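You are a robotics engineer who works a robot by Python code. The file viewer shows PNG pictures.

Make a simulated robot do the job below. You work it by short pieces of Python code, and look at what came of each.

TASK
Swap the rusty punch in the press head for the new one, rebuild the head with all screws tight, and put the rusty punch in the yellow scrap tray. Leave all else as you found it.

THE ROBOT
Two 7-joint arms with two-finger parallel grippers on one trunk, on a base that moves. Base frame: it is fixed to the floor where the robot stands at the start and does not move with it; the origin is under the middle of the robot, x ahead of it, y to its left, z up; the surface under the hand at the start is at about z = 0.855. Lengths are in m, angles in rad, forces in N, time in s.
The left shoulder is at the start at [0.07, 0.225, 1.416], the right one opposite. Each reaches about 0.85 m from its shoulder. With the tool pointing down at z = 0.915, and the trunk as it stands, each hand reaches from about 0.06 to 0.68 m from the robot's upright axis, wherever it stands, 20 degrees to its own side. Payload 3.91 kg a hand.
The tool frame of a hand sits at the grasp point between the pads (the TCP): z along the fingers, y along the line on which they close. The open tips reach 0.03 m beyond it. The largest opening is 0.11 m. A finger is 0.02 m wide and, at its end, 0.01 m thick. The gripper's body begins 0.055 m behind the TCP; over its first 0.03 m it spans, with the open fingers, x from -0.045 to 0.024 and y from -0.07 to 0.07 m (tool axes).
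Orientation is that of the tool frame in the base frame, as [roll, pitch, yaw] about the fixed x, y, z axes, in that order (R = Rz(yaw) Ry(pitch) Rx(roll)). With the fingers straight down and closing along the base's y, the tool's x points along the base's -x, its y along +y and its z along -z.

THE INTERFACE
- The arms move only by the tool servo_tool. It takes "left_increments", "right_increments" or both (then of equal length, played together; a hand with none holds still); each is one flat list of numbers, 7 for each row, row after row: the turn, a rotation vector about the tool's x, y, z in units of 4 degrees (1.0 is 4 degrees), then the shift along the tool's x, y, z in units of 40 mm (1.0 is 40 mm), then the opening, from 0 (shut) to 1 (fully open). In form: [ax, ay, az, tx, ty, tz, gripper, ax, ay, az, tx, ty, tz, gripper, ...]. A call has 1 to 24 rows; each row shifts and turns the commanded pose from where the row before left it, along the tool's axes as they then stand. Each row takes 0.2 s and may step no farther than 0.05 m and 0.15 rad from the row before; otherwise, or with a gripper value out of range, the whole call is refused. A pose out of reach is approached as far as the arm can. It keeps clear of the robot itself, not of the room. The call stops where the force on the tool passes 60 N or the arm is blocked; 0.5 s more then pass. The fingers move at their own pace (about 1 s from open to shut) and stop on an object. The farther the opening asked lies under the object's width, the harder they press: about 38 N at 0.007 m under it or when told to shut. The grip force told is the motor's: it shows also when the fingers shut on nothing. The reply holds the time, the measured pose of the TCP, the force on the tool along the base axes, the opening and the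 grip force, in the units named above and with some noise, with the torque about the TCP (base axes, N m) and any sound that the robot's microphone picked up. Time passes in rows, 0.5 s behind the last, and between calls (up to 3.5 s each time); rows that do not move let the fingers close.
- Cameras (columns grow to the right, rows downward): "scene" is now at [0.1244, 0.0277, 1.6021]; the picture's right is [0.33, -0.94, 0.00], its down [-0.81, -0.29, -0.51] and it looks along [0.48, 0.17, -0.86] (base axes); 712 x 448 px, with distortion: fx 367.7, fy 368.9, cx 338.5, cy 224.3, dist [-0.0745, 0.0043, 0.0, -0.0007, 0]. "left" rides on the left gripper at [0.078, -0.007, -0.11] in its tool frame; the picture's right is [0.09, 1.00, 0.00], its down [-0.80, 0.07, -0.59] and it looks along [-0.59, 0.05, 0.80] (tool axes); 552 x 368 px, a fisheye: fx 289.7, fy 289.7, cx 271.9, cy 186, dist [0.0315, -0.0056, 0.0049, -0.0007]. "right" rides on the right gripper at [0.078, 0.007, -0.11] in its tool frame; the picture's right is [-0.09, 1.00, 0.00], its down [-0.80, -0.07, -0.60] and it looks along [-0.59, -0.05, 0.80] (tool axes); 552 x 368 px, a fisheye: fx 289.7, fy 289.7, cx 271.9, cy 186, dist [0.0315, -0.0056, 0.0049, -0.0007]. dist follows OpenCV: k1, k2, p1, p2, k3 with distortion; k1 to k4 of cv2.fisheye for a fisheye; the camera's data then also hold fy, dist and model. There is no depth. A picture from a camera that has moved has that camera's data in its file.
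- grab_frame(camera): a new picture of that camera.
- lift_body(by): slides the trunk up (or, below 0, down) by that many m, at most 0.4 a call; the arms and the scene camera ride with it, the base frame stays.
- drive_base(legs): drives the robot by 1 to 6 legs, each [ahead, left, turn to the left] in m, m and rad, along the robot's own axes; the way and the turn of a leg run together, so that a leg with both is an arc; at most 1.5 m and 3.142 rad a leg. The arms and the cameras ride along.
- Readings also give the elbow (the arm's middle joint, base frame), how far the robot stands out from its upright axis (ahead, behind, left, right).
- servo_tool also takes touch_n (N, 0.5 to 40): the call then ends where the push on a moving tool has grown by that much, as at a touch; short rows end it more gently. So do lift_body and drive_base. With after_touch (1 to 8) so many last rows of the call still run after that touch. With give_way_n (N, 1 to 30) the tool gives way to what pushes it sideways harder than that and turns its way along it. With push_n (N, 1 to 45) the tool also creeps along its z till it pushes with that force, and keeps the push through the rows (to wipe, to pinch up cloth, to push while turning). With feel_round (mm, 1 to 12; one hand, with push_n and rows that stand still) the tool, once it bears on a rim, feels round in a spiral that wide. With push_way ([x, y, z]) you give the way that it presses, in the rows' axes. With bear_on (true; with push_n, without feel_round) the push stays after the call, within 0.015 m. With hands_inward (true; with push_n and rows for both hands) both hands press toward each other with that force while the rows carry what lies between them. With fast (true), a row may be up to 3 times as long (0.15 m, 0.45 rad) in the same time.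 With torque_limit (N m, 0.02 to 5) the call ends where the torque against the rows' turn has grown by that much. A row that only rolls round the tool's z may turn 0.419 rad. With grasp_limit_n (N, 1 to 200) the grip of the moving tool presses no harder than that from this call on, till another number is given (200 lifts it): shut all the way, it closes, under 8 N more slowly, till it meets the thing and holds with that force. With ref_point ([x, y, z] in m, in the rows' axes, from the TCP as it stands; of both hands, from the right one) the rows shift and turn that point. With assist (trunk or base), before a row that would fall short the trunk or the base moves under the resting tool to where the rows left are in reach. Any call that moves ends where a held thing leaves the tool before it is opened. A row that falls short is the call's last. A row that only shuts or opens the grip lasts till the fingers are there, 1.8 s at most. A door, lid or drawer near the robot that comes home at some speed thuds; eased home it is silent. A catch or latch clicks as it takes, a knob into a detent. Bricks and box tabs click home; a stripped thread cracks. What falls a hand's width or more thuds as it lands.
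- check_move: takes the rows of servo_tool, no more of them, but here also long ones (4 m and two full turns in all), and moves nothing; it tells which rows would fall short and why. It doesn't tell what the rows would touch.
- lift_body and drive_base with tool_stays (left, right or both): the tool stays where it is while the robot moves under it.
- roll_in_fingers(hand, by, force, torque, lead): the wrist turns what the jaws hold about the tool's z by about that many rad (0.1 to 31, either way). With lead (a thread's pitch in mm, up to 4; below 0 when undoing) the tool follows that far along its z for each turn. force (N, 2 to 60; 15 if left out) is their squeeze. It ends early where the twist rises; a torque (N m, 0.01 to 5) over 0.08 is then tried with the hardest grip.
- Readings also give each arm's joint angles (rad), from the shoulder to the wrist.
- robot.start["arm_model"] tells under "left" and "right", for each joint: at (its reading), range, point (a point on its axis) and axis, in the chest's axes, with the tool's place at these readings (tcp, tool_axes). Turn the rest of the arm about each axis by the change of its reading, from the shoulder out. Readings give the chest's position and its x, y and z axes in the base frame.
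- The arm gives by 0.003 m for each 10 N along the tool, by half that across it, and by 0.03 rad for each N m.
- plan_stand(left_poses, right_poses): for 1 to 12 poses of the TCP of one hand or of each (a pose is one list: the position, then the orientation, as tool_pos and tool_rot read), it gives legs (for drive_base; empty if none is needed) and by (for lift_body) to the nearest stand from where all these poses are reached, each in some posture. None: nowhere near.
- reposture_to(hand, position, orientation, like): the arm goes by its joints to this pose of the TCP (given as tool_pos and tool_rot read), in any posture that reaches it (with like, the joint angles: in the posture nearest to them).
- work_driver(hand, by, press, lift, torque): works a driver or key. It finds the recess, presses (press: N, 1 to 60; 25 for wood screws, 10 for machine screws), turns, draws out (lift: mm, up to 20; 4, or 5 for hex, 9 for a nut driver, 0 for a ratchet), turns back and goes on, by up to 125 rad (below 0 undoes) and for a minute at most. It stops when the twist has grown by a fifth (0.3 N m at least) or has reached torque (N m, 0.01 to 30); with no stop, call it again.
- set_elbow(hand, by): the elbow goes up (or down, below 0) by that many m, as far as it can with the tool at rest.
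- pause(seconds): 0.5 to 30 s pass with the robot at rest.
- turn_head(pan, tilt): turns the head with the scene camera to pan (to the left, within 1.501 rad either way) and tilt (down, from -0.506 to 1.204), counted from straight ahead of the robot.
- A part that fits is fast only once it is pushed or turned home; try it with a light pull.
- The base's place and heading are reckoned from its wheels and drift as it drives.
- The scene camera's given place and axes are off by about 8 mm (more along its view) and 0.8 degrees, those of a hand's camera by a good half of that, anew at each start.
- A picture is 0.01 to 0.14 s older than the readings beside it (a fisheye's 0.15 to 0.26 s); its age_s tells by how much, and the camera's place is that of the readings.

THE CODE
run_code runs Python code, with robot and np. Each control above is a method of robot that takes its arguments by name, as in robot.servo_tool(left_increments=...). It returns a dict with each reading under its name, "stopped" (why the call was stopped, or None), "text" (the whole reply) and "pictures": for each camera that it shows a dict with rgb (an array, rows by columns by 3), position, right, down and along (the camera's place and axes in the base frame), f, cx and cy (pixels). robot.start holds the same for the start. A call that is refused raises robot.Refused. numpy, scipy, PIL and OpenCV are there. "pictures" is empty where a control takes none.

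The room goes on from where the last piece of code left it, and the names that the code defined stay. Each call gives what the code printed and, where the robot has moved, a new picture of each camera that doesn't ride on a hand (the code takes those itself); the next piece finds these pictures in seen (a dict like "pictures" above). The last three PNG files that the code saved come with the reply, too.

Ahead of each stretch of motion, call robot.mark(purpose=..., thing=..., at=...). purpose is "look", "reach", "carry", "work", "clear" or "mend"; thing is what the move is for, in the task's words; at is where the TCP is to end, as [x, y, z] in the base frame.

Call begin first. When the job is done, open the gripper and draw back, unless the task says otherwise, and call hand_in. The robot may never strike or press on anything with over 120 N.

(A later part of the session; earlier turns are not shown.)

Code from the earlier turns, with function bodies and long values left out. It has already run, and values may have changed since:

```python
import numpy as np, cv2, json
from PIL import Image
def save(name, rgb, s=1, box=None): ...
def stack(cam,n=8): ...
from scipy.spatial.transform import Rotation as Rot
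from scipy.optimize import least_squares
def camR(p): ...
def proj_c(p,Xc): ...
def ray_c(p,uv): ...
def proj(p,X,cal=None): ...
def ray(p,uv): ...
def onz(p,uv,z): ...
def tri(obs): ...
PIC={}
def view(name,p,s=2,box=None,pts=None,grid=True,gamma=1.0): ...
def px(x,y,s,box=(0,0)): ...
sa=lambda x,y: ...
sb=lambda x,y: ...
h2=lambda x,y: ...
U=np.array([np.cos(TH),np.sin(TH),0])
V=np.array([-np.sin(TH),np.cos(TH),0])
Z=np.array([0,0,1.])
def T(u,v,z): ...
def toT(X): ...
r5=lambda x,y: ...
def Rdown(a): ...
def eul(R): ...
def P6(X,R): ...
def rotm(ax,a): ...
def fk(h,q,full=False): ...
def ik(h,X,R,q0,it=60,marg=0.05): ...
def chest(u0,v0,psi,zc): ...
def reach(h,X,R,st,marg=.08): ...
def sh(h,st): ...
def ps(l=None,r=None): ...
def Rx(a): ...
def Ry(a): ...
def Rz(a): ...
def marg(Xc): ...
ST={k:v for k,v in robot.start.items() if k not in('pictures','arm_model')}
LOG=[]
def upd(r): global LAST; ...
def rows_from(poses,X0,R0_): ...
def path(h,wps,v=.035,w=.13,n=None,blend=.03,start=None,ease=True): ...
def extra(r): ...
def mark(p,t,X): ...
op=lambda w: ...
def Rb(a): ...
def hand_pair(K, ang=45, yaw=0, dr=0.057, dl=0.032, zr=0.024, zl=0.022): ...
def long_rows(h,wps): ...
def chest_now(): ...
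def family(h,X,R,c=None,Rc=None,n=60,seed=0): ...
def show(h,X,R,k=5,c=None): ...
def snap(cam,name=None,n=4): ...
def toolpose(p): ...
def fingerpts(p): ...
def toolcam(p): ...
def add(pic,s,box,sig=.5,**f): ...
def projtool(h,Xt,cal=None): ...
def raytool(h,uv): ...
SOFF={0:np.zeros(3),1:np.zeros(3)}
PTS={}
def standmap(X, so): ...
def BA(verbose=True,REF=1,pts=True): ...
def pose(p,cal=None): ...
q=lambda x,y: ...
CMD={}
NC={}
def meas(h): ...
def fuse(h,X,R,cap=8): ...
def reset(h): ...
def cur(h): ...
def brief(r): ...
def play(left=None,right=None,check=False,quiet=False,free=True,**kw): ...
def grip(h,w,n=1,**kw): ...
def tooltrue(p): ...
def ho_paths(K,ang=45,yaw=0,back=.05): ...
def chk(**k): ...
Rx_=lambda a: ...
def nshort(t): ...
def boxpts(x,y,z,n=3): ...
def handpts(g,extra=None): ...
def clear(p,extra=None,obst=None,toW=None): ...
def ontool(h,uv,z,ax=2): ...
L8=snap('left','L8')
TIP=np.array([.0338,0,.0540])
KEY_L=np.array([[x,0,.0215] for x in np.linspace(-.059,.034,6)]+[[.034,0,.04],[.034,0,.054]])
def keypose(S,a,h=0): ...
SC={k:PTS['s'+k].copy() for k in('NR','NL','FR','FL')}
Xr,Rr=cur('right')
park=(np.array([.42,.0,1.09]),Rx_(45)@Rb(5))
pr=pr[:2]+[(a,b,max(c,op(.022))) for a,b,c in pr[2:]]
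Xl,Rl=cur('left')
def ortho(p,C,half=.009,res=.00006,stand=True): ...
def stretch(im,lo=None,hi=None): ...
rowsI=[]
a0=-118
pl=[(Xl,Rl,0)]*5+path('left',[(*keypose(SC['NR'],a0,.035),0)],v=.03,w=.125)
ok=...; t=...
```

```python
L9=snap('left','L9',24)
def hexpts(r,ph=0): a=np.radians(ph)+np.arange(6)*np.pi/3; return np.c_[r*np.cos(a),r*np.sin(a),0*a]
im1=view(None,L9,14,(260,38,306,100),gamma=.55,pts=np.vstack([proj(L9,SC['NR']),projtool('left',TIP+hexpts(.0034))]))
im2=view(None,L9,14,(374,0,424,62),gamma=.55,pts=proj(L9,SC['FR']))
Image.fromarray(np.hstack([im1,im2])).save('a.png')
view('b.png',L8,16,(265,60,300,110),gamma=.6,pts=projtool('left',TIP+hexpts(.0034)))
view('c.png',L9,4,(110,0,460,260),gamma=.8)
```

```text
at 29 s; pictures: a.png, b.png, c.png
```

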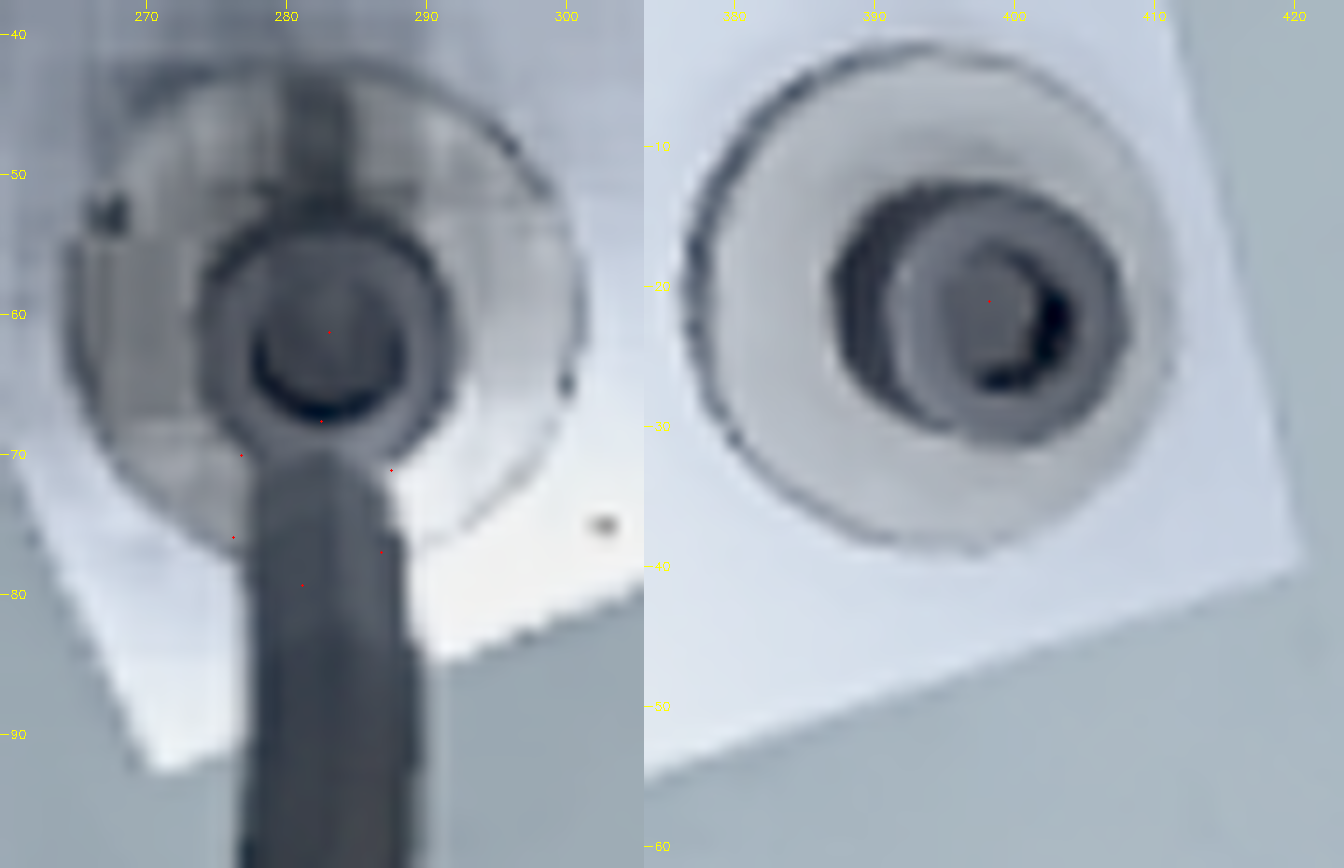

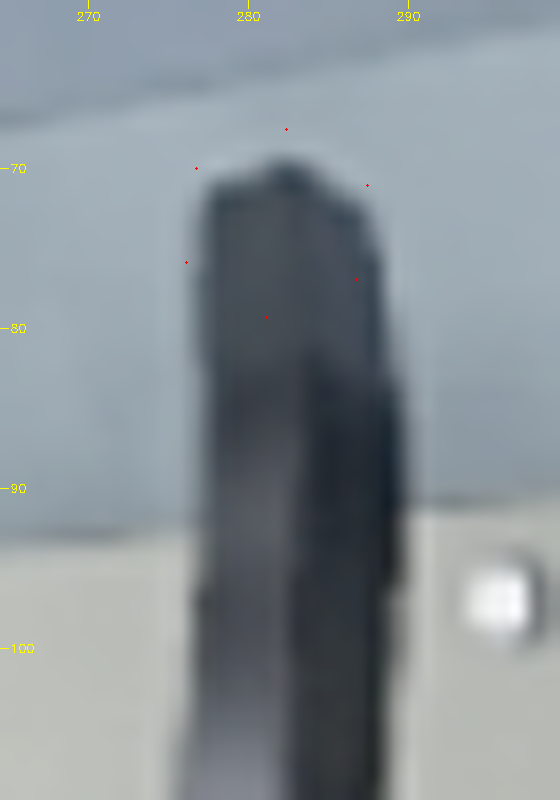

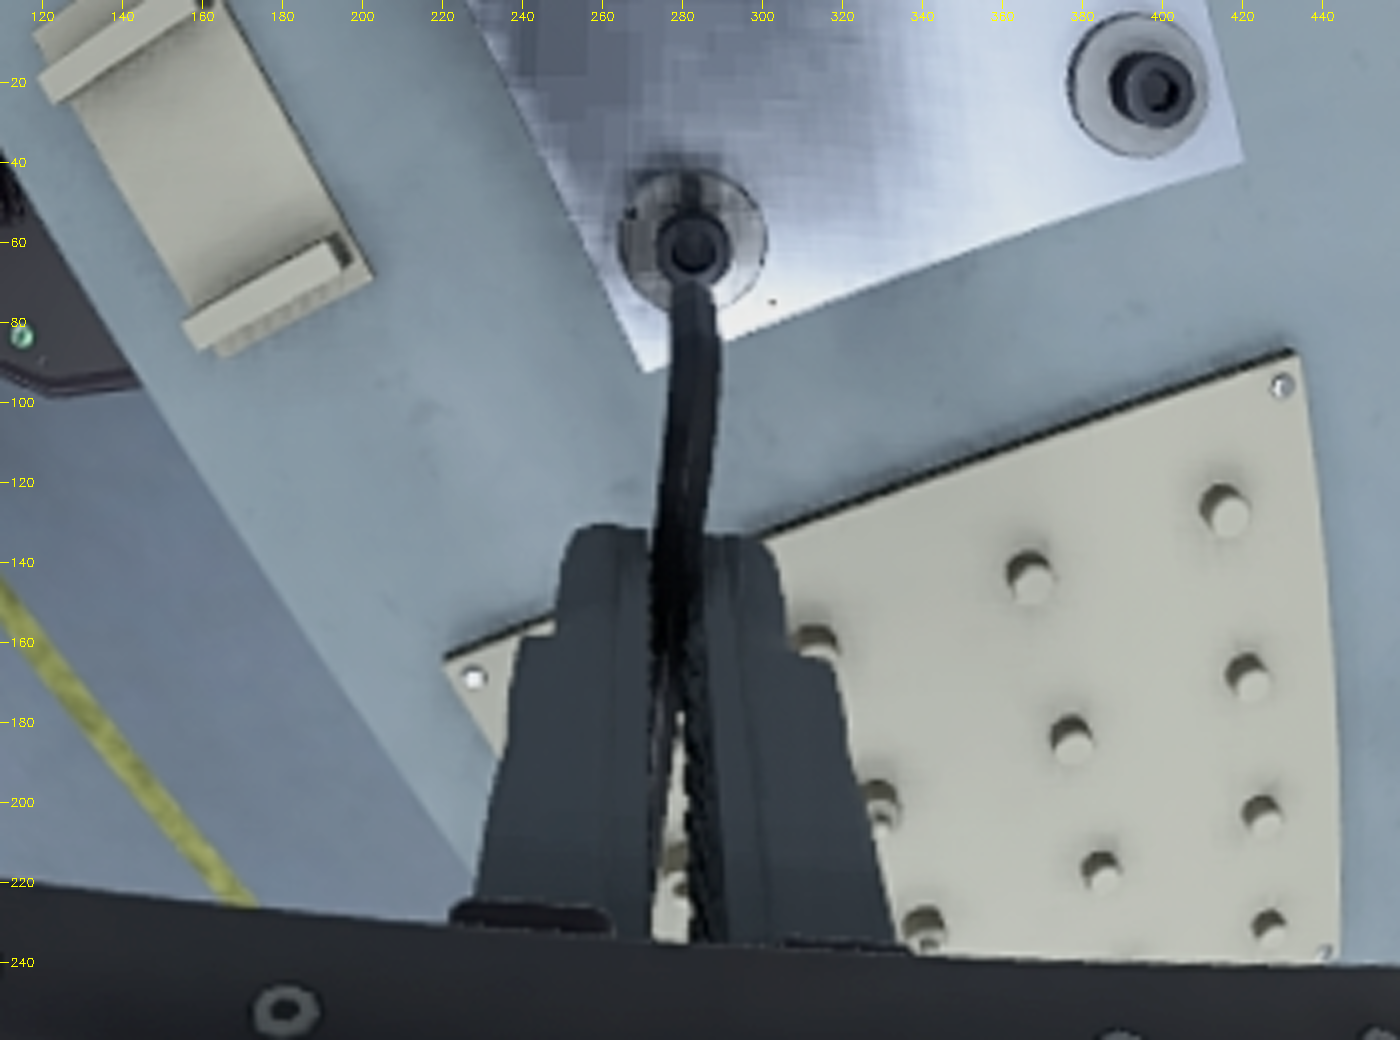

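```python
from scipy.ndimage import map_coordinates, gaussian_filter
def gray(p): return gaussian_filter((p['rgb'].astype(float)/255).mean(2)**.8,.5)
def sil(prj,C,r,h,n=48,axis=Z):
    """outline points (3D offsets from C) of a cylinder, top centre C, going down h"""
    e1=np.cross(axis,[1,0,0] if abs(axis[0])<.9 else [0,1,0]); e1/=np.linalg.norm(e1); e2=np.cross(axis,e1)
    a=np.arange(n)*2*np.pi/n; c=r*(np.cos(a)[:,None]*e1+np.sin(a)[:,None]*e2)
    O=np.vstack([c,c-h*axis]) if h else c; uv=prj(C+O)
    i=cv2.convexHull(uv.astype(np.float32),returnPoints=False).ravel(); O=O[i]; uv=uv[i]
    # normals
    ctr=uv.mean(0); rad=O-np.outer(O@axis,axis); tg=np.cross(axis,rad); t=prj(C+O+tg*.01)-uv; t/=np.linalg.norm(t,axis=1)[:,None]
    N=np.c_[t[:,1],-t[:,0]]; N*=np.sign(((uv-ctr)*N).sum(1))[:,None]
    return O,uv,N
def edges(G,uv,N,rng=2.5,pol=1):
    s=np.arange(-rng,rng+.01,.125); Pn=uv[:,None,:]+s[None,:,None]*N[:,None,:]
    I=map_coordinates(G,[Pn[...,1],Pn[...,0]],order=3,mode='nearest'); D=np.gradient(I,.125,axis=1)
    D=np.abs(D) if pol==0 else D*pol
    j=D.argmax(1); st=D.max(1); ok=(j>0)&(j<len(s)-1)&(uv[:,0]>2)&(uv[:,1]>2)&(uv[:,0]<G.shape[1]-3)&(uv[:,1]<G.shape[0]-3)
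    return uv+s[j][:,None]*N,st*ok
def fitcyl(p,C,r,h,pol=1,mask=None,fitr=True,thr=.025,prj=None,rngs=(4,2.5,1.5),axis=Z,G=None,dbg=None):
    G=gray(p) if G is None else G; C=np.array(C,float); prj=prj or (lambda X:proj(p,X))
    e1=np.cross(axis,[0,1,0]); e1/=np.linalg.norm(e1); e2=np.cross(axis,e1)
    for rg in rngs:
        O,uv,N=sil(prj,C,r,h,axis=axis); E,st=edges(G,uv,N,rg,pol); ok=st>thr
        if mask is not None: ok&=~mask(uv)
        if ok.sum()<8: return None
        rad=O-np.outer(O@axis,axis); w=np.minimum(st/np.median(st[ok]),1)
        def res(x):
            d=((prj(C+x[0]*e1+x[1]*e2+O+rad*(x[2]/r))-E)*N).sum(1)*w
            return np.r_[d[ok],x[2]/(.0005 if fitr else 1e-6)*.3]
        o=least_squares(res,np.zeros(3),loss='cauchy',f_scale=.3,x_scale=.001)
        C=C+o.x[0]*e1+o.x[1]*e2; r+=o.x[2]
    if dbg is not None: dbg.append(E[ok])
    return C,r,int(ok.sum()),float(np.median(np.abs(o.fun)))
TIP=ontool('left',(282.15,74.8),.054); print('TIP',TIP)
kmask=lambda uv:(np.abs(uv[:,0]-282.5+(uv[:,1]-75)*.02)<8)&(uv[:,1]>66)
def screw_in_tool(p,k,mask=kmask,dbg=None):
    f=fitcyl(p,standmap(SC[k],SOFF[p['stand']])[0],.0064,.008,mask=mask,dbg=dbg); X,R=tooltrue(p)
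    return R.T@(f[0]-X),f
for k in('NR','FR'):
    t,f=screw_in_tool(L9,k); print(k,t,toT(f[0]),f[1:],proj(L9,f[0]))
print(toT(tooltrue(L9)[0]),toT(cur('left')[0]))
t,f=screw_in_tool(L9,'NR'); X,R=cur('left'); d=t-TIP; print('offset',d)
Xg=X+R@(d-np.array([0,0,.002]))
mark('work','screw',Xg)
r=play(left=path('left',[(X+R@np.array([d[0],d[1],.015]),),(Xg,)],v=.012),free=False)
L10=snap('left','L10',8); dbg=[]
t,f=screw_in_tool(L10,'NR',dbg=dbg); print(t-TIP,f[1:])
view('a.png',L10,14,(256,45,308,105),gamma=.55,pts=np.vstack(dbg+[projtool('left',TIP)]))
R10=snap('right','R10'); view('r.png',R10,7,(260,60,380,170),gamma=.7)
```

```text
TIP [0.0331 0.0003 0.054 ]
NR [0.0323 0.0019 0.0901] [ 0.5025 -0.0154  0.9676] (np.float64(0.006422441605390767), 32, 0.09066565123562959) [[282.9457  62.9829]]
FR [0.073  0.076  0.0899] [ 0.587  -0.0143  0.9677] (np.float64(0.006375736047275952), 50, 0.10283992874013931) [[399.6212  22.3859]]
[ 0.4857 -0.0432  1.0576] [ 0.4869 -0.0442  1.0566]
offset [-0.0007  0.0017  0.0361]
t=30.3 stopped=None
 l T[ 0.4867 -0.0444  1.0212] err[-1.3  1.2 -1.4]/[0.  0.1 0.1] yaw -117.9 z[-0.001  0.001 -1.   ] F[-0.2 -0.2 -0.2] M[-0.02  0.02  0.03] op 0.0048 gf 39
 r T[ 0.3967 -0.1434  1.0913] err[1.7 0.2 1.1]/[-0.   0.   0.2] yaw -16.2 z[ 0.239  0.665 -0.708] F[-0.5 -0.8  0. ] M[ 0.03 -0.01  0.02] op 0.0295 gf 0 {"left joints allow a turn about the tool's z of": [4.538, -1.92]}
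[-0.0002 -0.0003 -0.0004] (np.float64(0.006333312156703916), 31, 0.12245622636340353)
at 30 s; pictures: scene, a.png, r.png
```

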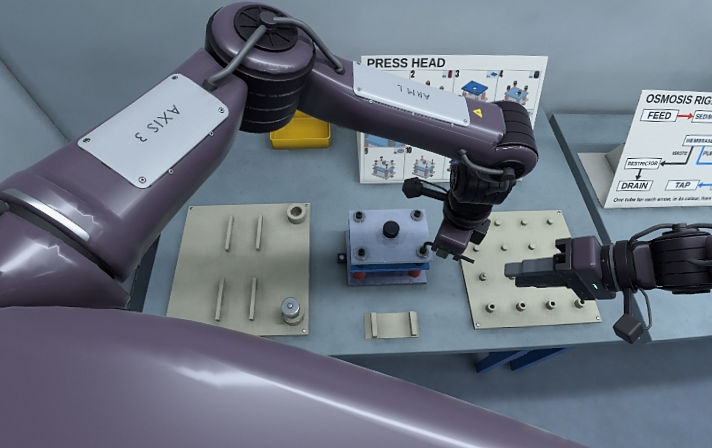

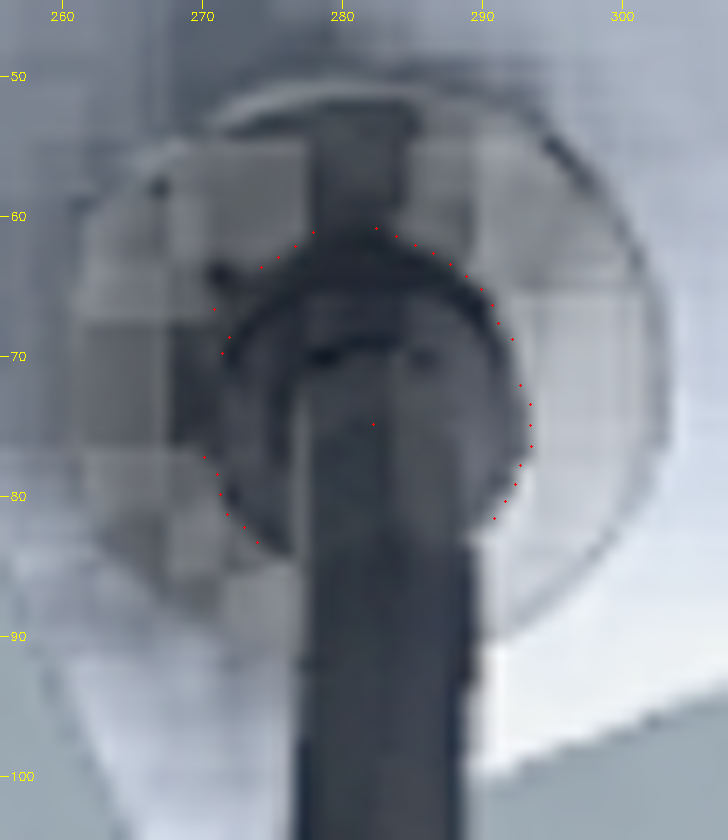

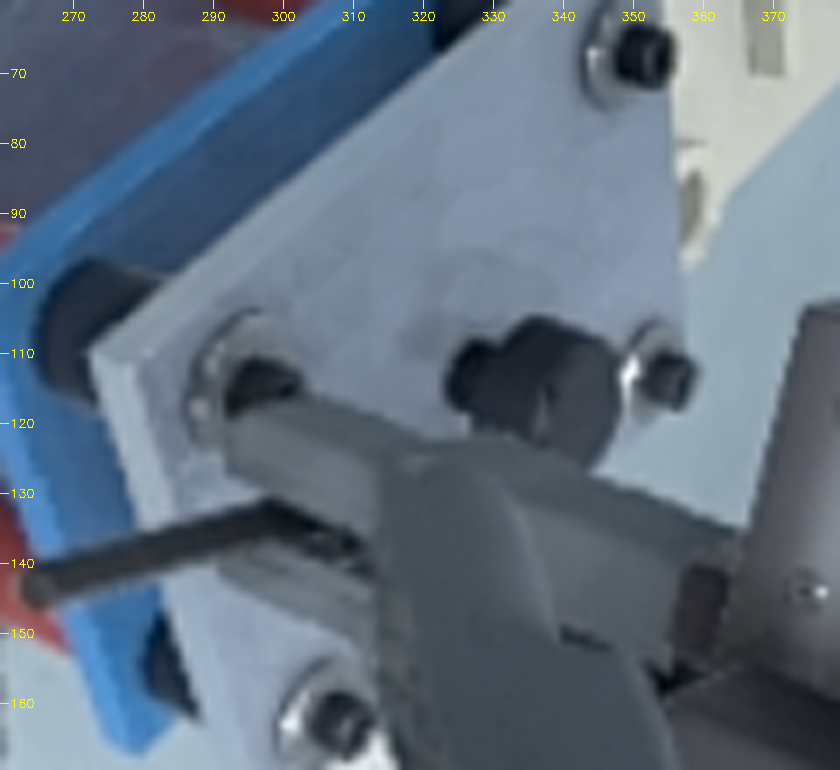

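```python
X,R=cur('left'); X1=X+R@np.array([-.0001,-.0003,0])
p=[(X1+R@np.array([0,0,.001*i]),R,0) for i in range(1,10)]
r=play(left=p,touch_n=4,free=False); print(r['text'][:400])
print('sank',(X-meas('left')[0])[2])
L11=snap('left','L11',8); dbg=[]
t,f=screw_in_tool(L11,'NR',dbg=dbg); print(t-TIP,f[1:],toT(tooltrue(L11)[0]))
view('a.png',L11,14,(256,45,308,105),gamma=.55,pts=np.vstack(dbg+[projtool('left',TIP)]))
```

```text
t=32.6 stopped=stopped in row 9 (left hand): the force on the tool changed by as much as was asked; the commanded pose now lies on the row's line, as far along as the tool got
 l T[ 0.4861 -0.0459  1.016 ] err[-1.6 -0.4  2.4]/[ 0.3 -0.   0.1] yaw -117.9 z[ 0.     0.006 -1.   ] F[ 0.5  1.7 -0.1] M[ 0.12 -0.05 -0.04] op 0.0047 gf 38
 r T[ 0.3967 -0.1432  1.0914] err[1.7 0.3 1.2]/[-0.   0.   0.2] yaw -16.2 z[ 0.239  0.665 -0.708] F[-1.1  1.  -0.5] M[-0.   -0.04  0.  ] op 0.0295 gf 0 {"left joints allow a turn about the tool's z of": [4.538, -1.92], 'stopped in row 9 (left hand)': "the force on the tool changed by as much as was asked; the commanded pose now lies on the row's line, as far along as the tool got"}
time_s: 32.6
left_tool_pos: [0.4725, 0.1231, 1.016]
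left_tool_rot: [-3.139, -0.005, 1.433]
left_force: [-0.1, 1.8, -0.1]
left_wrist_torque: [0.13, -0.01, -0.04]
left_opening: 0.0047
left_gripper_force: 38.5
left_joint angles: [1.524, -0.065, -1.984, 1.23, -1.168, 0.086, 1.185]
left_elbow: [0.3683, 0.3679, 1.3919]
right_tool_pos: [0.4218, 0.0011, 1.0914]
right_tool_rot: [2.359, 0.061, -3.076]
right
sank 0.0065869958441424625
[-0.0001  0.0004 -0.0042] (np.float64(0.006374763839509147), 36, 0.10351519559902954) [ 0.488  -0.0442  1.0172]
at 33 s; pictures: scene, a.png
```

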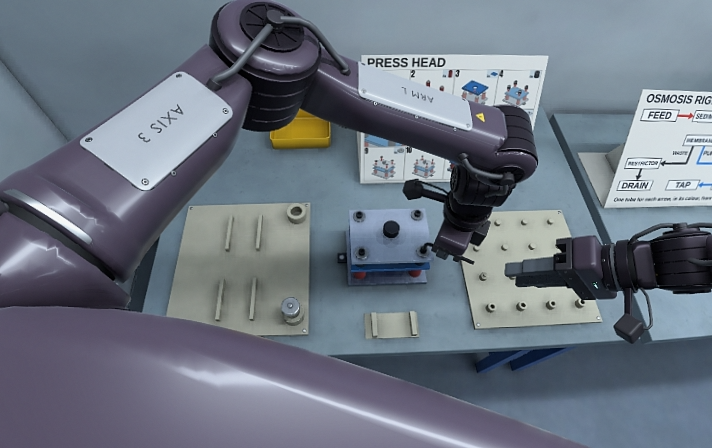

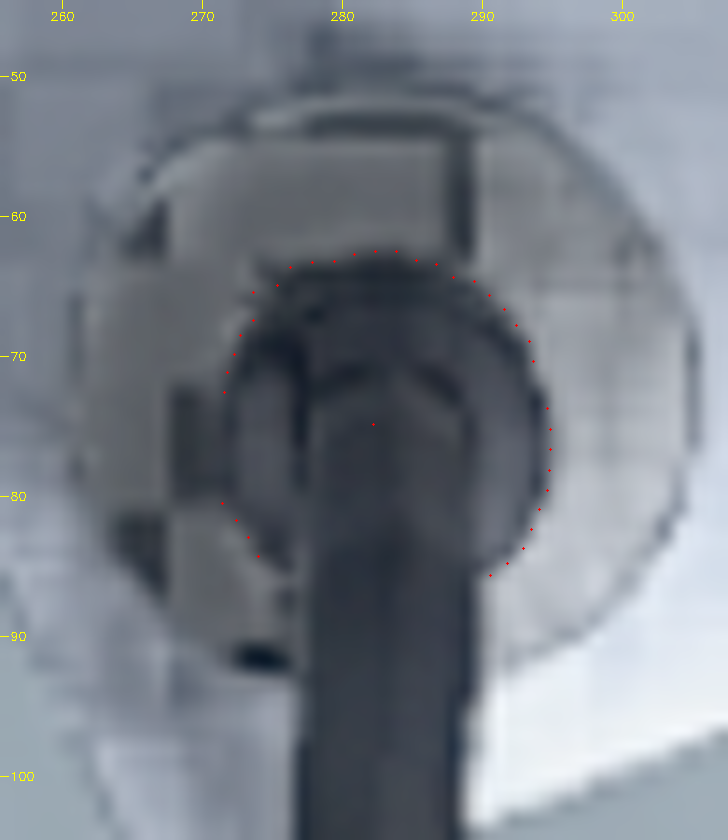

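```python
CMD['left']=(X1+R@np.array([0,0,.0061]),R); NC['left']=4
def shaft():
    X,R=meas('left'); F=np.array(ST['left_force']); M=np.array(ST['left_wrist_torque'])
    Mt=M+np.cross(-R@TIP,F); return Mt[2],R.T@F,R.T@Mt
def turn(deg,step=3,rise=0,**kw):
    n=int(np.ceil(abs(deg)/step)); X,R=cur('left'); S=X+R@TIP; p=[]
    for i in range(1,n+1):
        Rn=R@rotm([0,0,-1],np.radians(deg*i/n)); p.append((S-Rn@TIP-R[:,2]*rise*i/n,Rn,0))
    r=play(left=p,free=False,quiet=True,**kw)
    Xm,Rm=meas('left'); a=np.degrees(Rot.from_matrix(Rm@R.T).as_rotvec()[2])
    if r['stopped']:
        Rn=R@rotm([0,0,-1],np.radians(a)); CMD['left']=(S-Rn@TIP,Rn); NC['left']=3
    t,F,M=shaft(); xt=toT(Rm[:,0])
    print('yaw %.1f turned %.1f  Tz %.2f  F(tool) %s Mtip(tool) %s op %.4f gf %.0f z %.4f'%(np.degrees(np.arctan2(-xt[1],-xt[0])),a,t,F.round(1),M.round(2),ST['left_opening'],ST['left_gripper_force'],Xm[2]),r['stopped'] or '',{k:v for k,v in extra(r).items() if 'allow' not in k and 'stopped' not in k})
    return r
r=turn(8,2,torque_limit=2.0)
if not r['stopped']: r=turn(6,2,torque_limit=1.5)
L12=snap('left','L12',4); view('a.png',L12,7,(235,40,330,190),gamma=.6)
```

```text
yaw -110.3 turned 7.7  Tz -0.06  F(tool) [-0.2  2.1  1. ] Mtip(tool) [0.1  0.01 0.06] op 0.0048 gf 38 z 1.0168  {}
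yaw -104.3 turned 5.7  Tz -0.09  F(tool) [-0.9  2.5  0.5] Mtip(tool) [ 0.11 -0.02  0.09] op 0.0048 gf 38 z 1.0164  {}
at 35 s; pictures: scene, a.png
```

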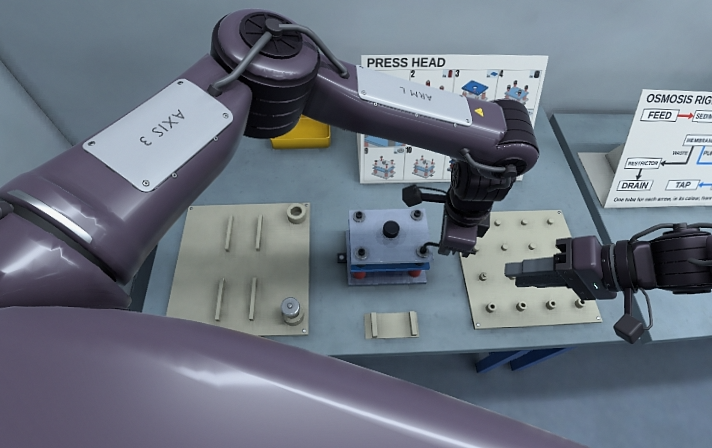

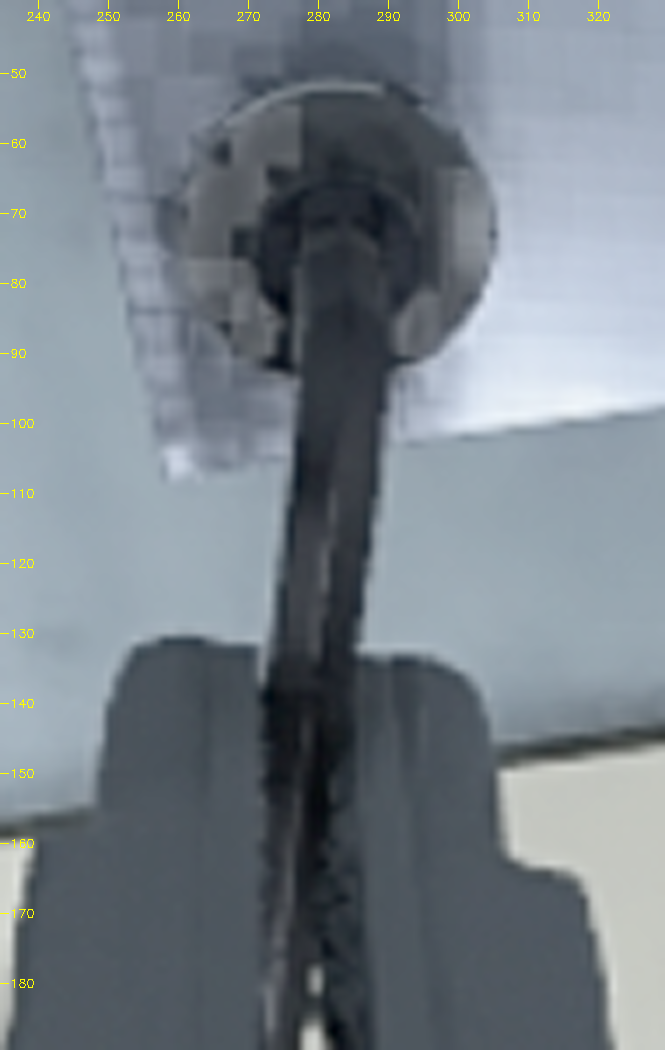

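```python
for i in range(3):
    r=turn(6,2,torque_limit=1.5)
    if r['stopped']: break
L13=snap('left','L13',4); view('a.png',L13,7,(235,40,330,190),gamma=.6)
```

```text
yaw -98.4 turned 5.6  Tz -0.07  F(tool) [ 0.8  1.3 -1. ] Mtip(tool) [ 0.12 -0.02  0.07] op 0.0048 gf 38 z 1.0169  {}
yaw -92.3 turned 5.7  Tz -0.10  F(tool) [ 0.7  1.  -0.5] Mtip(tool) [0.04 0.   0.1 ] op 0.0048 gf 38 z 1.0157  {}
yaw -86.0 turned 6.0  Tz -0.05  F(tool) [ 1.9  0.6 -2.7] Mtip(tool) [ 0.06 -0.03  0.05] op 0.0048 gf 38 z 1.0166  {}
at 37 s; pictures: scene, a.png
```

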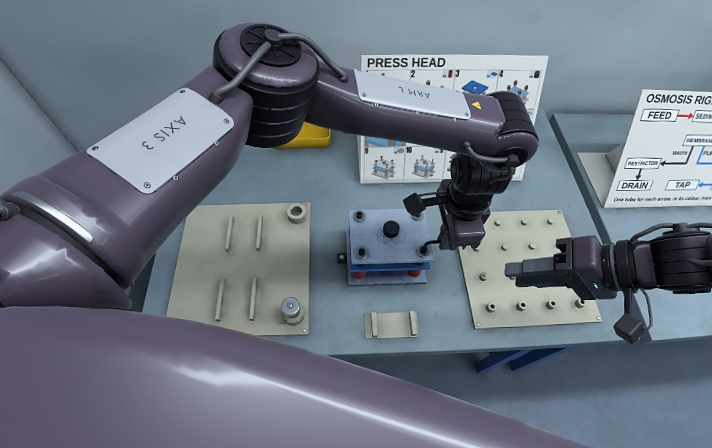

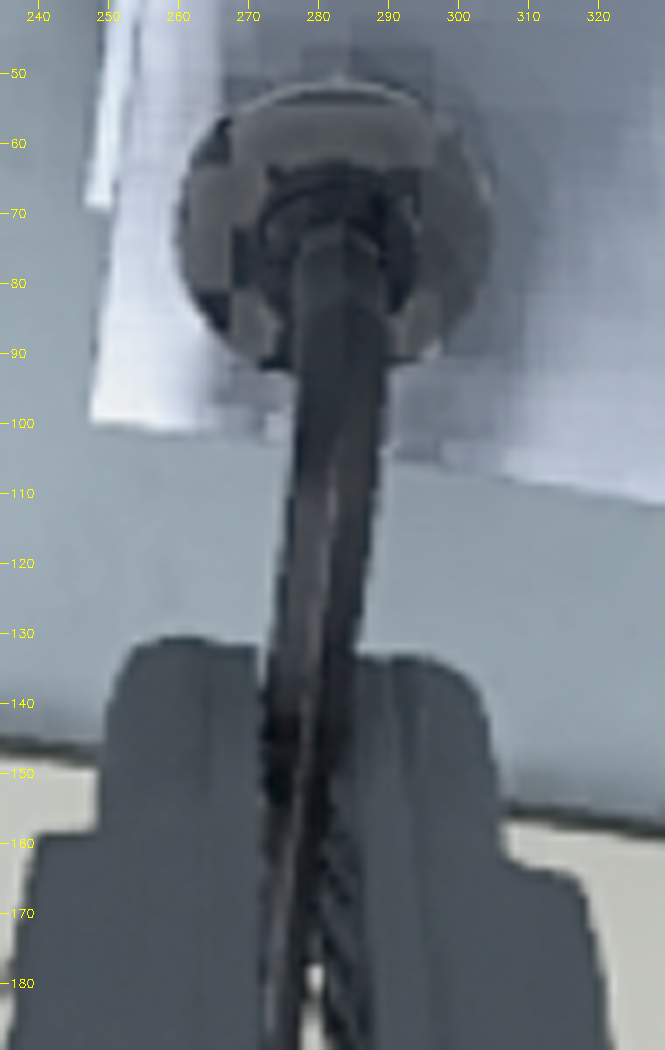

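```python
X,R=cur('left')
mark('clear','screw',X+.04*Z)
r=play(left=path('left',[(X+.008*Z,),(X+.04*Z,)],v=.012,blend=0),free=False)
L14=snap('left','L14',24)
def socket_view(p,k,half=.009):
    t,f=screw_in_tool(p,k); im=stretch(ortho(p,f[0],half,stand=False)); return im,f
ims=[socket_view(PIC[n],k)[0] for n,k in(('L9','NR'),('L14','NR'),('L9','FR'),('L14','FR'))]
Image.fromarray(cv2.resize(np.hstack(ims),None,fx=1.2,fy=1.2)).save('a.png')
view('l.png',L14,2.5,gamma=.7)
```

```text
t=39.0 stopped=None
 l T[ 0.5066 -0.0497  1.0554] err[ 1.1 -0.1 -1.1]/[-0.1 -0.1  0.1] yaw -85.9 z[ 0.001 -0.002 -1.   ] F[-0.1 -0.4 -0.2] M[ 0.01 -0.    0.01] op 0.0048 gf 38
 r T[ 0.3989 -0.1437  1.0899] err[ 3.9 -0.1 -0.3]/[0.2 0.1 0.1] yaw -16.3 z[ 0.239  0.667 -0.706] F[-0.1 -0.9 -0.6] M[0.04 0.02 0.02] op 0.0295 gf 0 {"left joints allow a turn about the tool's z of": [5.236, -1.396]}
at 39 s; pictures: scene, a.png, l.png
```

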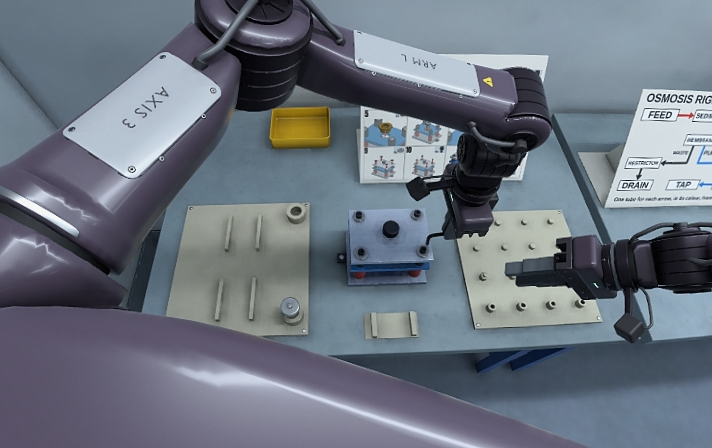

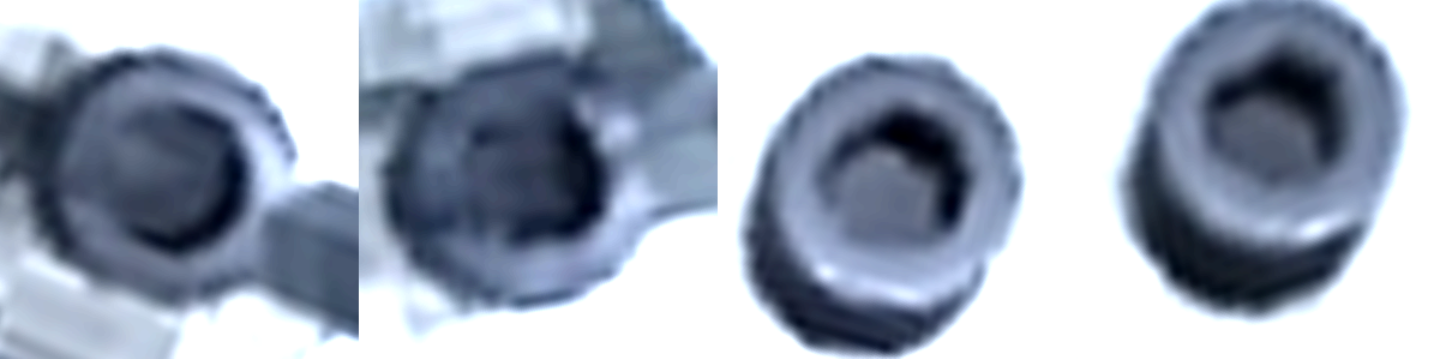

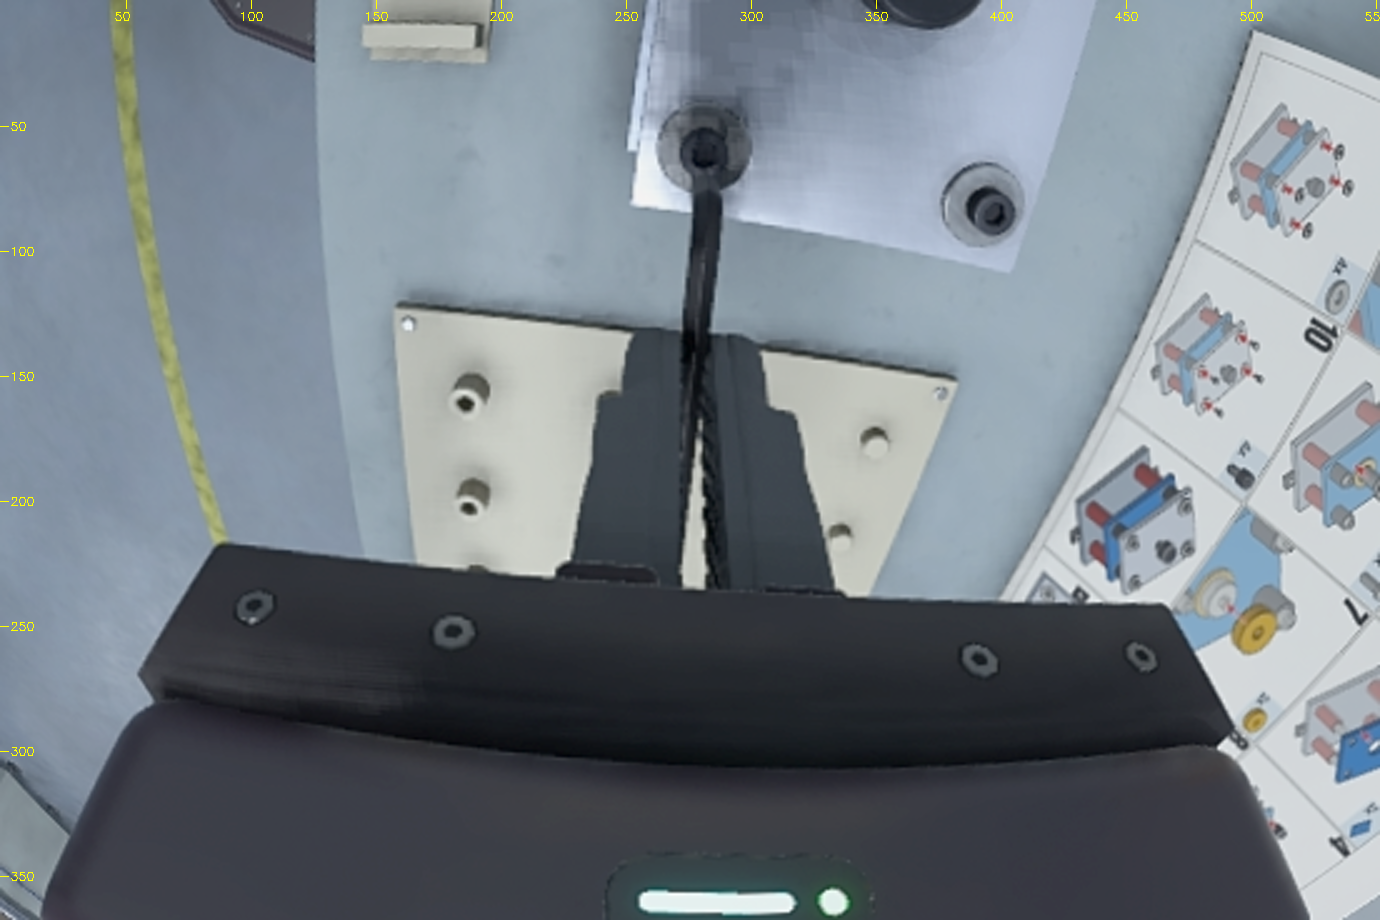

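```python
_play=play
def play(left=None,right=None,check=False,**kw):
    c0={h:cur(h) for h in('left','right')}; n0=dict(NC)
    r=_play(left=left,right=right,check=check,**kw)
    if not check and r['stopped'] and "lies on the row's line" in r['stopped']:
        for h,p in(('left',left),('right',right)):
            if not p: continue
            Xs=np.array([c0[h][0]]+[q[0] for q in p]); Xm=meas(h)[0]; best=None
            for i in range(len(p)):
                d=Xs[i+1]-Xs[i]; f=np.clip((Xm-Xs[i])@d/max(d@d,1e-12),0,1); Y=Xs[i]+f*d; e=np.linalg.norm(Y-Xm)
                if best is None or e<best[0]: best=(e,Y,p[i][1])
            CMD[h]=(best[1],best[2]); NC[h]=max(n0[h]//2,2)
    return r
def hover(k,a,h=.035,via=None):
    Xg,Rg=keypose(SC[k],a,h); mark('reach','screw',Xg)
    p=path('left',(via or [])+[(Xg,Rg,0)],v=.03,w=.12)
    c=clear(p,KEY_L); ok,t=chk(left=p)
    if not ok: print(t); return None
    r=play(left=p,quiet=True); nm='L%d'%len(PIC); P_=snap('left',nm,16)
    t,f=screw_in_tool(P_,k); print(nm,k,'clear',c,'offset',t-TIP,'fit',toT(f[0]),f[1:],'z cam/read/cmd',tooltrue(P_)[0][2].round(4),meas('left')[0][2],cur('left')[0][2].round(4))
    return P_,f
def offs(P_,f):
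    # offset to the screw in tool axes, with the height taken from the fused hand height
    X,R=cur('left'); zt=(.5*X[2]+.5*tooltrue(P_)[0][2])-f[0][2]
    t=ontool('left',proj(P_,f[0])[0],zt); return t-TIP
P_,f=hover('FL',-119)
im=stretch(ortho(P_,f[0],stand=False)); Image.fromarray(np.hstack([cv2.resize(im,(700,700)),view(None,P_,14,(258,40,308,90),gamma=.55)])).save('a.png'); print(offs(P_,f))
```

```text
L28 FL clear {'head': (0.034, 0), 'knob': (0.018, 2)} offset [0.002  0.0021 0.0358] fit [0.5861 0.1057 0.9673] (np.float64(0.006367296861636612), 33, 0.12371041829564994) z cam/read/cmd 1.0571 1.0578 1.0566
[0.002  0.002  0.0355]
at 41 s; pictures: scene, a.png
```

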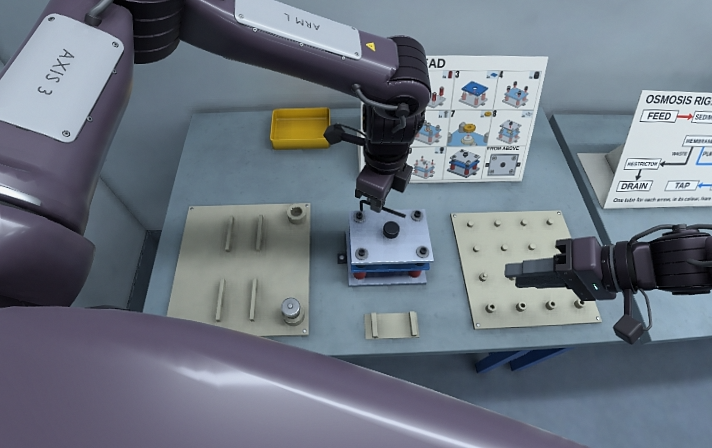

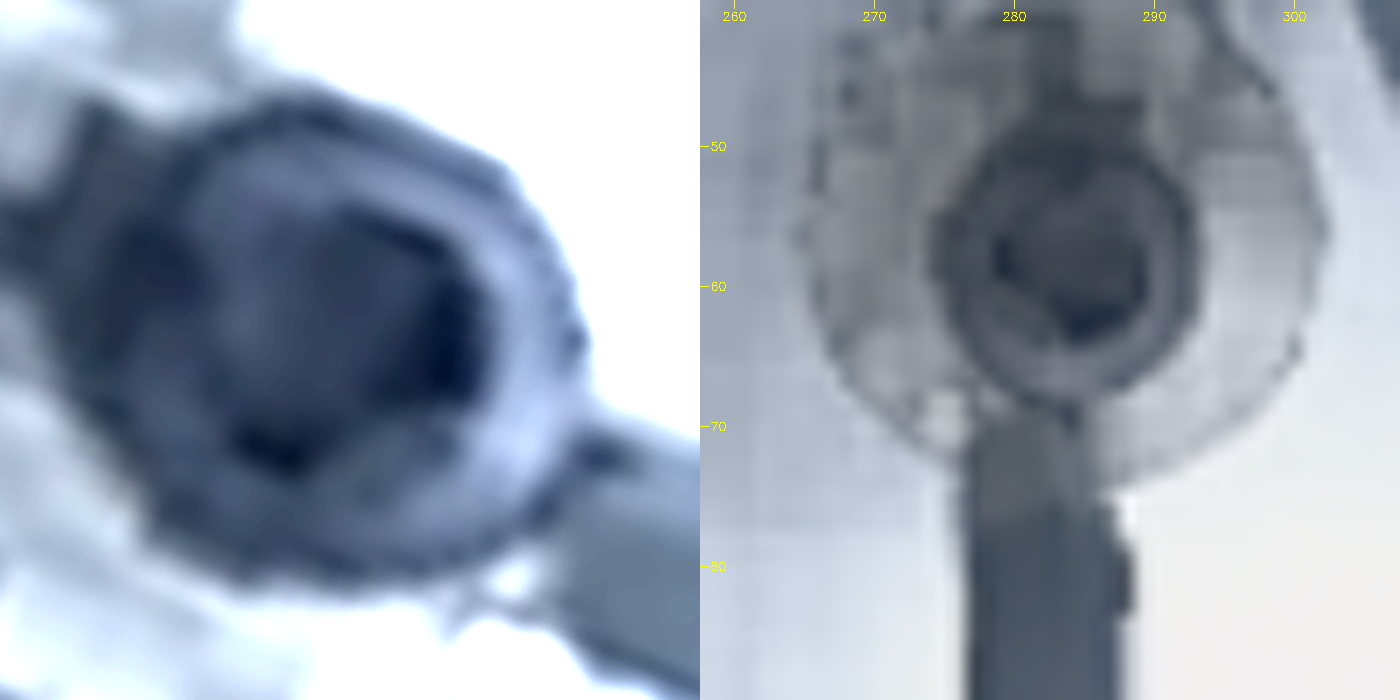

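```python
def insert(k,P_,f,dyaw=0):
    d=offs(P_,f); X,R=cur('left'); S=X+R@(TIP+d); Rn=rotm([0,0,1],np.radians(dyaw))@R
    Xg=S-Rn@TIP+.0025*Z; mark('work','screw',Xg-.007*Z)
    play(left=path('left',[(Xg+.014*Z,Rn),(Xg,)],v=.012),free=False,quiet=True)
    nm='L%d'%len(PIC); Q_=snap('left',nm,6); t,f2=screw_in_tool(Q_,k); e=ontool('left',proj(Q_,f2[0])[0],TIP[2]+.0025)-TIP
    print(nm,'resid',e.round(4),f2[1:])
    X,R=cur('left'); X1=X+R@np.array([np.clip(e[0],-.001,.001),np.clip(e[1],-.001,.001),0])*.8
    r=play(left=[(X1+R@np.array([0,0,.0012*i]),R,0) for i in range(1,9)],touch_n=3.5,free=False,quiet=True)
    nm='L%d'%len(PIC); Q_=snap('left',nm,4)
    zs=[cur('left')[0][2],meas('left')[0][2],tooltrue(Q_)[0][2]]
    print('stopped',bool(r['stopped']),'sank %.4f'%(X[2]-zs[0]),'z',np.round(zs,4),'depth %.4f'%(SC[k][2]+TIP[2]-np.mean(zs[1:])),'load',[np.round(x,2) for x in shaft()])
    return Q_,SC[k][2]+TIP[2]-np.mean(zs[1:])
TIP[1]=.0002
Q_,dep=insert('FL',P_,f)
view('a.png',Q_,7,(235,40,330,190),gamma=.6)
if dep>.003:
    for lim in(.25,.25,.25):
        r=turn(12,1,torque_limit=lim)
        if not r['stopped']: break
```

```text
L29 resid [ 0.     -0.0004  0.0025] (np.float64(0.0063469725387360725), 32, 0.08911432766911355)
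stopped True sank 0.0000 z [1.0236 1.025  1.0255] depth -0.0039 load [np.float64(-0.02), array([-1.95, -0.2 ,  0.51]), array([ 0.01, -0.05,  0.02])]
at 43 s; pictures: scene, a.png
```

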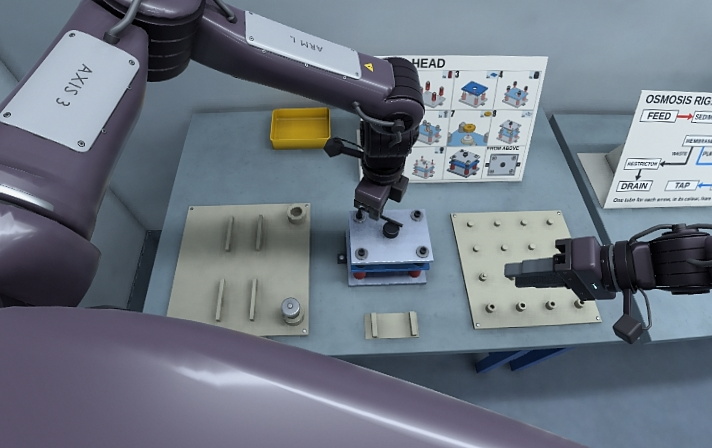

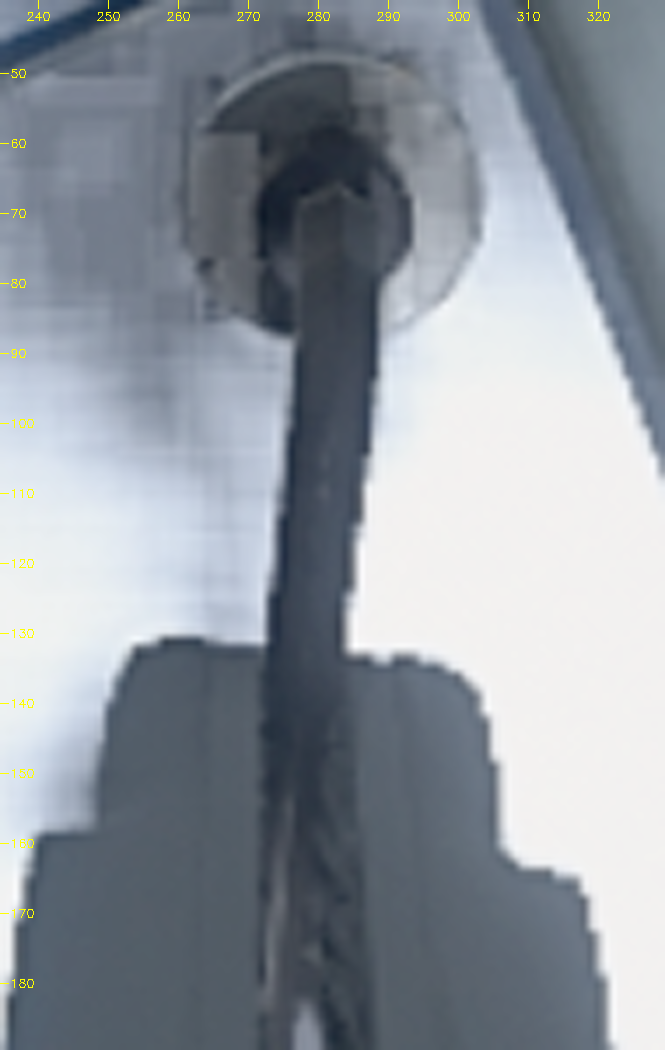

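```python
for l in LOG[-3:]: print(l['time_s'],l['stopped'],toT(l['left_tool_pos']),l['left_force'],l['left_wrist_torque'],l['chest position'],l['left_joint angles'])
for n in('L28','L29','L30'):
    t,f=screw_in_tool(PIC[n],'FL'); print(n,toT(tooltrue(PIC[n])[0]),toT(f[0]),f[1:],proj(PIC[n],f[0]))
ims=[view(None,PIC[n],10,(262,45,302,145),gamma=.55,pts=projtool('left',TIP+hexpts(.0034))) for n in('L10','L14','L29','L30')]
Image.fromarray(np.hstack(ims)).save('a.png')
Rn=snap('right'); view('r.png',Rn,7,(280,40,420,170),gamma=.7); view('s.png',snap('scene',n=8),10,(340,170,440,260),gamma=.7)
```

```text
40.9 None [0.5663 0.0764 1.0578] [0.2, -1.3, -0.6] [0.01, 0.01, -0.01] [0.0064, 0.1806, 1.4176] [1.726, 0.307, -2.119, 1.515, -1.075, 0.171, 1.059]
42.2 None [0.5693 0.0762 1.0267] [0.0, -2.7, 4.4] [0.05, 0.01, -0.03] [0.0072, 0.1796, 1.4173] [1.662, 0.29, -2.14, 1.457, -1.033, 0.14, 1.031]
43.3 stopped in row 3 (left hand): the force on the tool changed by as much as was asked; the commanded pose now lies on the row's line, as far along as the tool got [0.5675 0.0763 1.025 ] [-0.5, -1.9, -0.5] [-0.17, 0.05, -0.01] [0.0076, 0.1796, 1.4171] [1.655, 0.291, -2.138, 1.456, -1.03, 0.141, 1.028]
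L28 [0.5671 0.0761 1.0571] [0.5861 0.1057 0.9673] (np.float64(0.006367296861636612), 33, 0.12371041829564994) [[283.9992  59.178 ]]
L29 [0.5695 0.0761 1.0274] [0.5853 0.1042 0.9673] (np.float64(0.0063469725387360725), 32, 0.08911432766911355) [[281.2367  73.5971]]
L30 [0.5686 0.0764 1.0255] [0.5849 0.1055 0.9673] (np.float64(0.006327723532612596), 31, 0.1384687260198034) [[282.3227  71.8832]]
at 43 s; pictures: a.png, r.png, s.png
```

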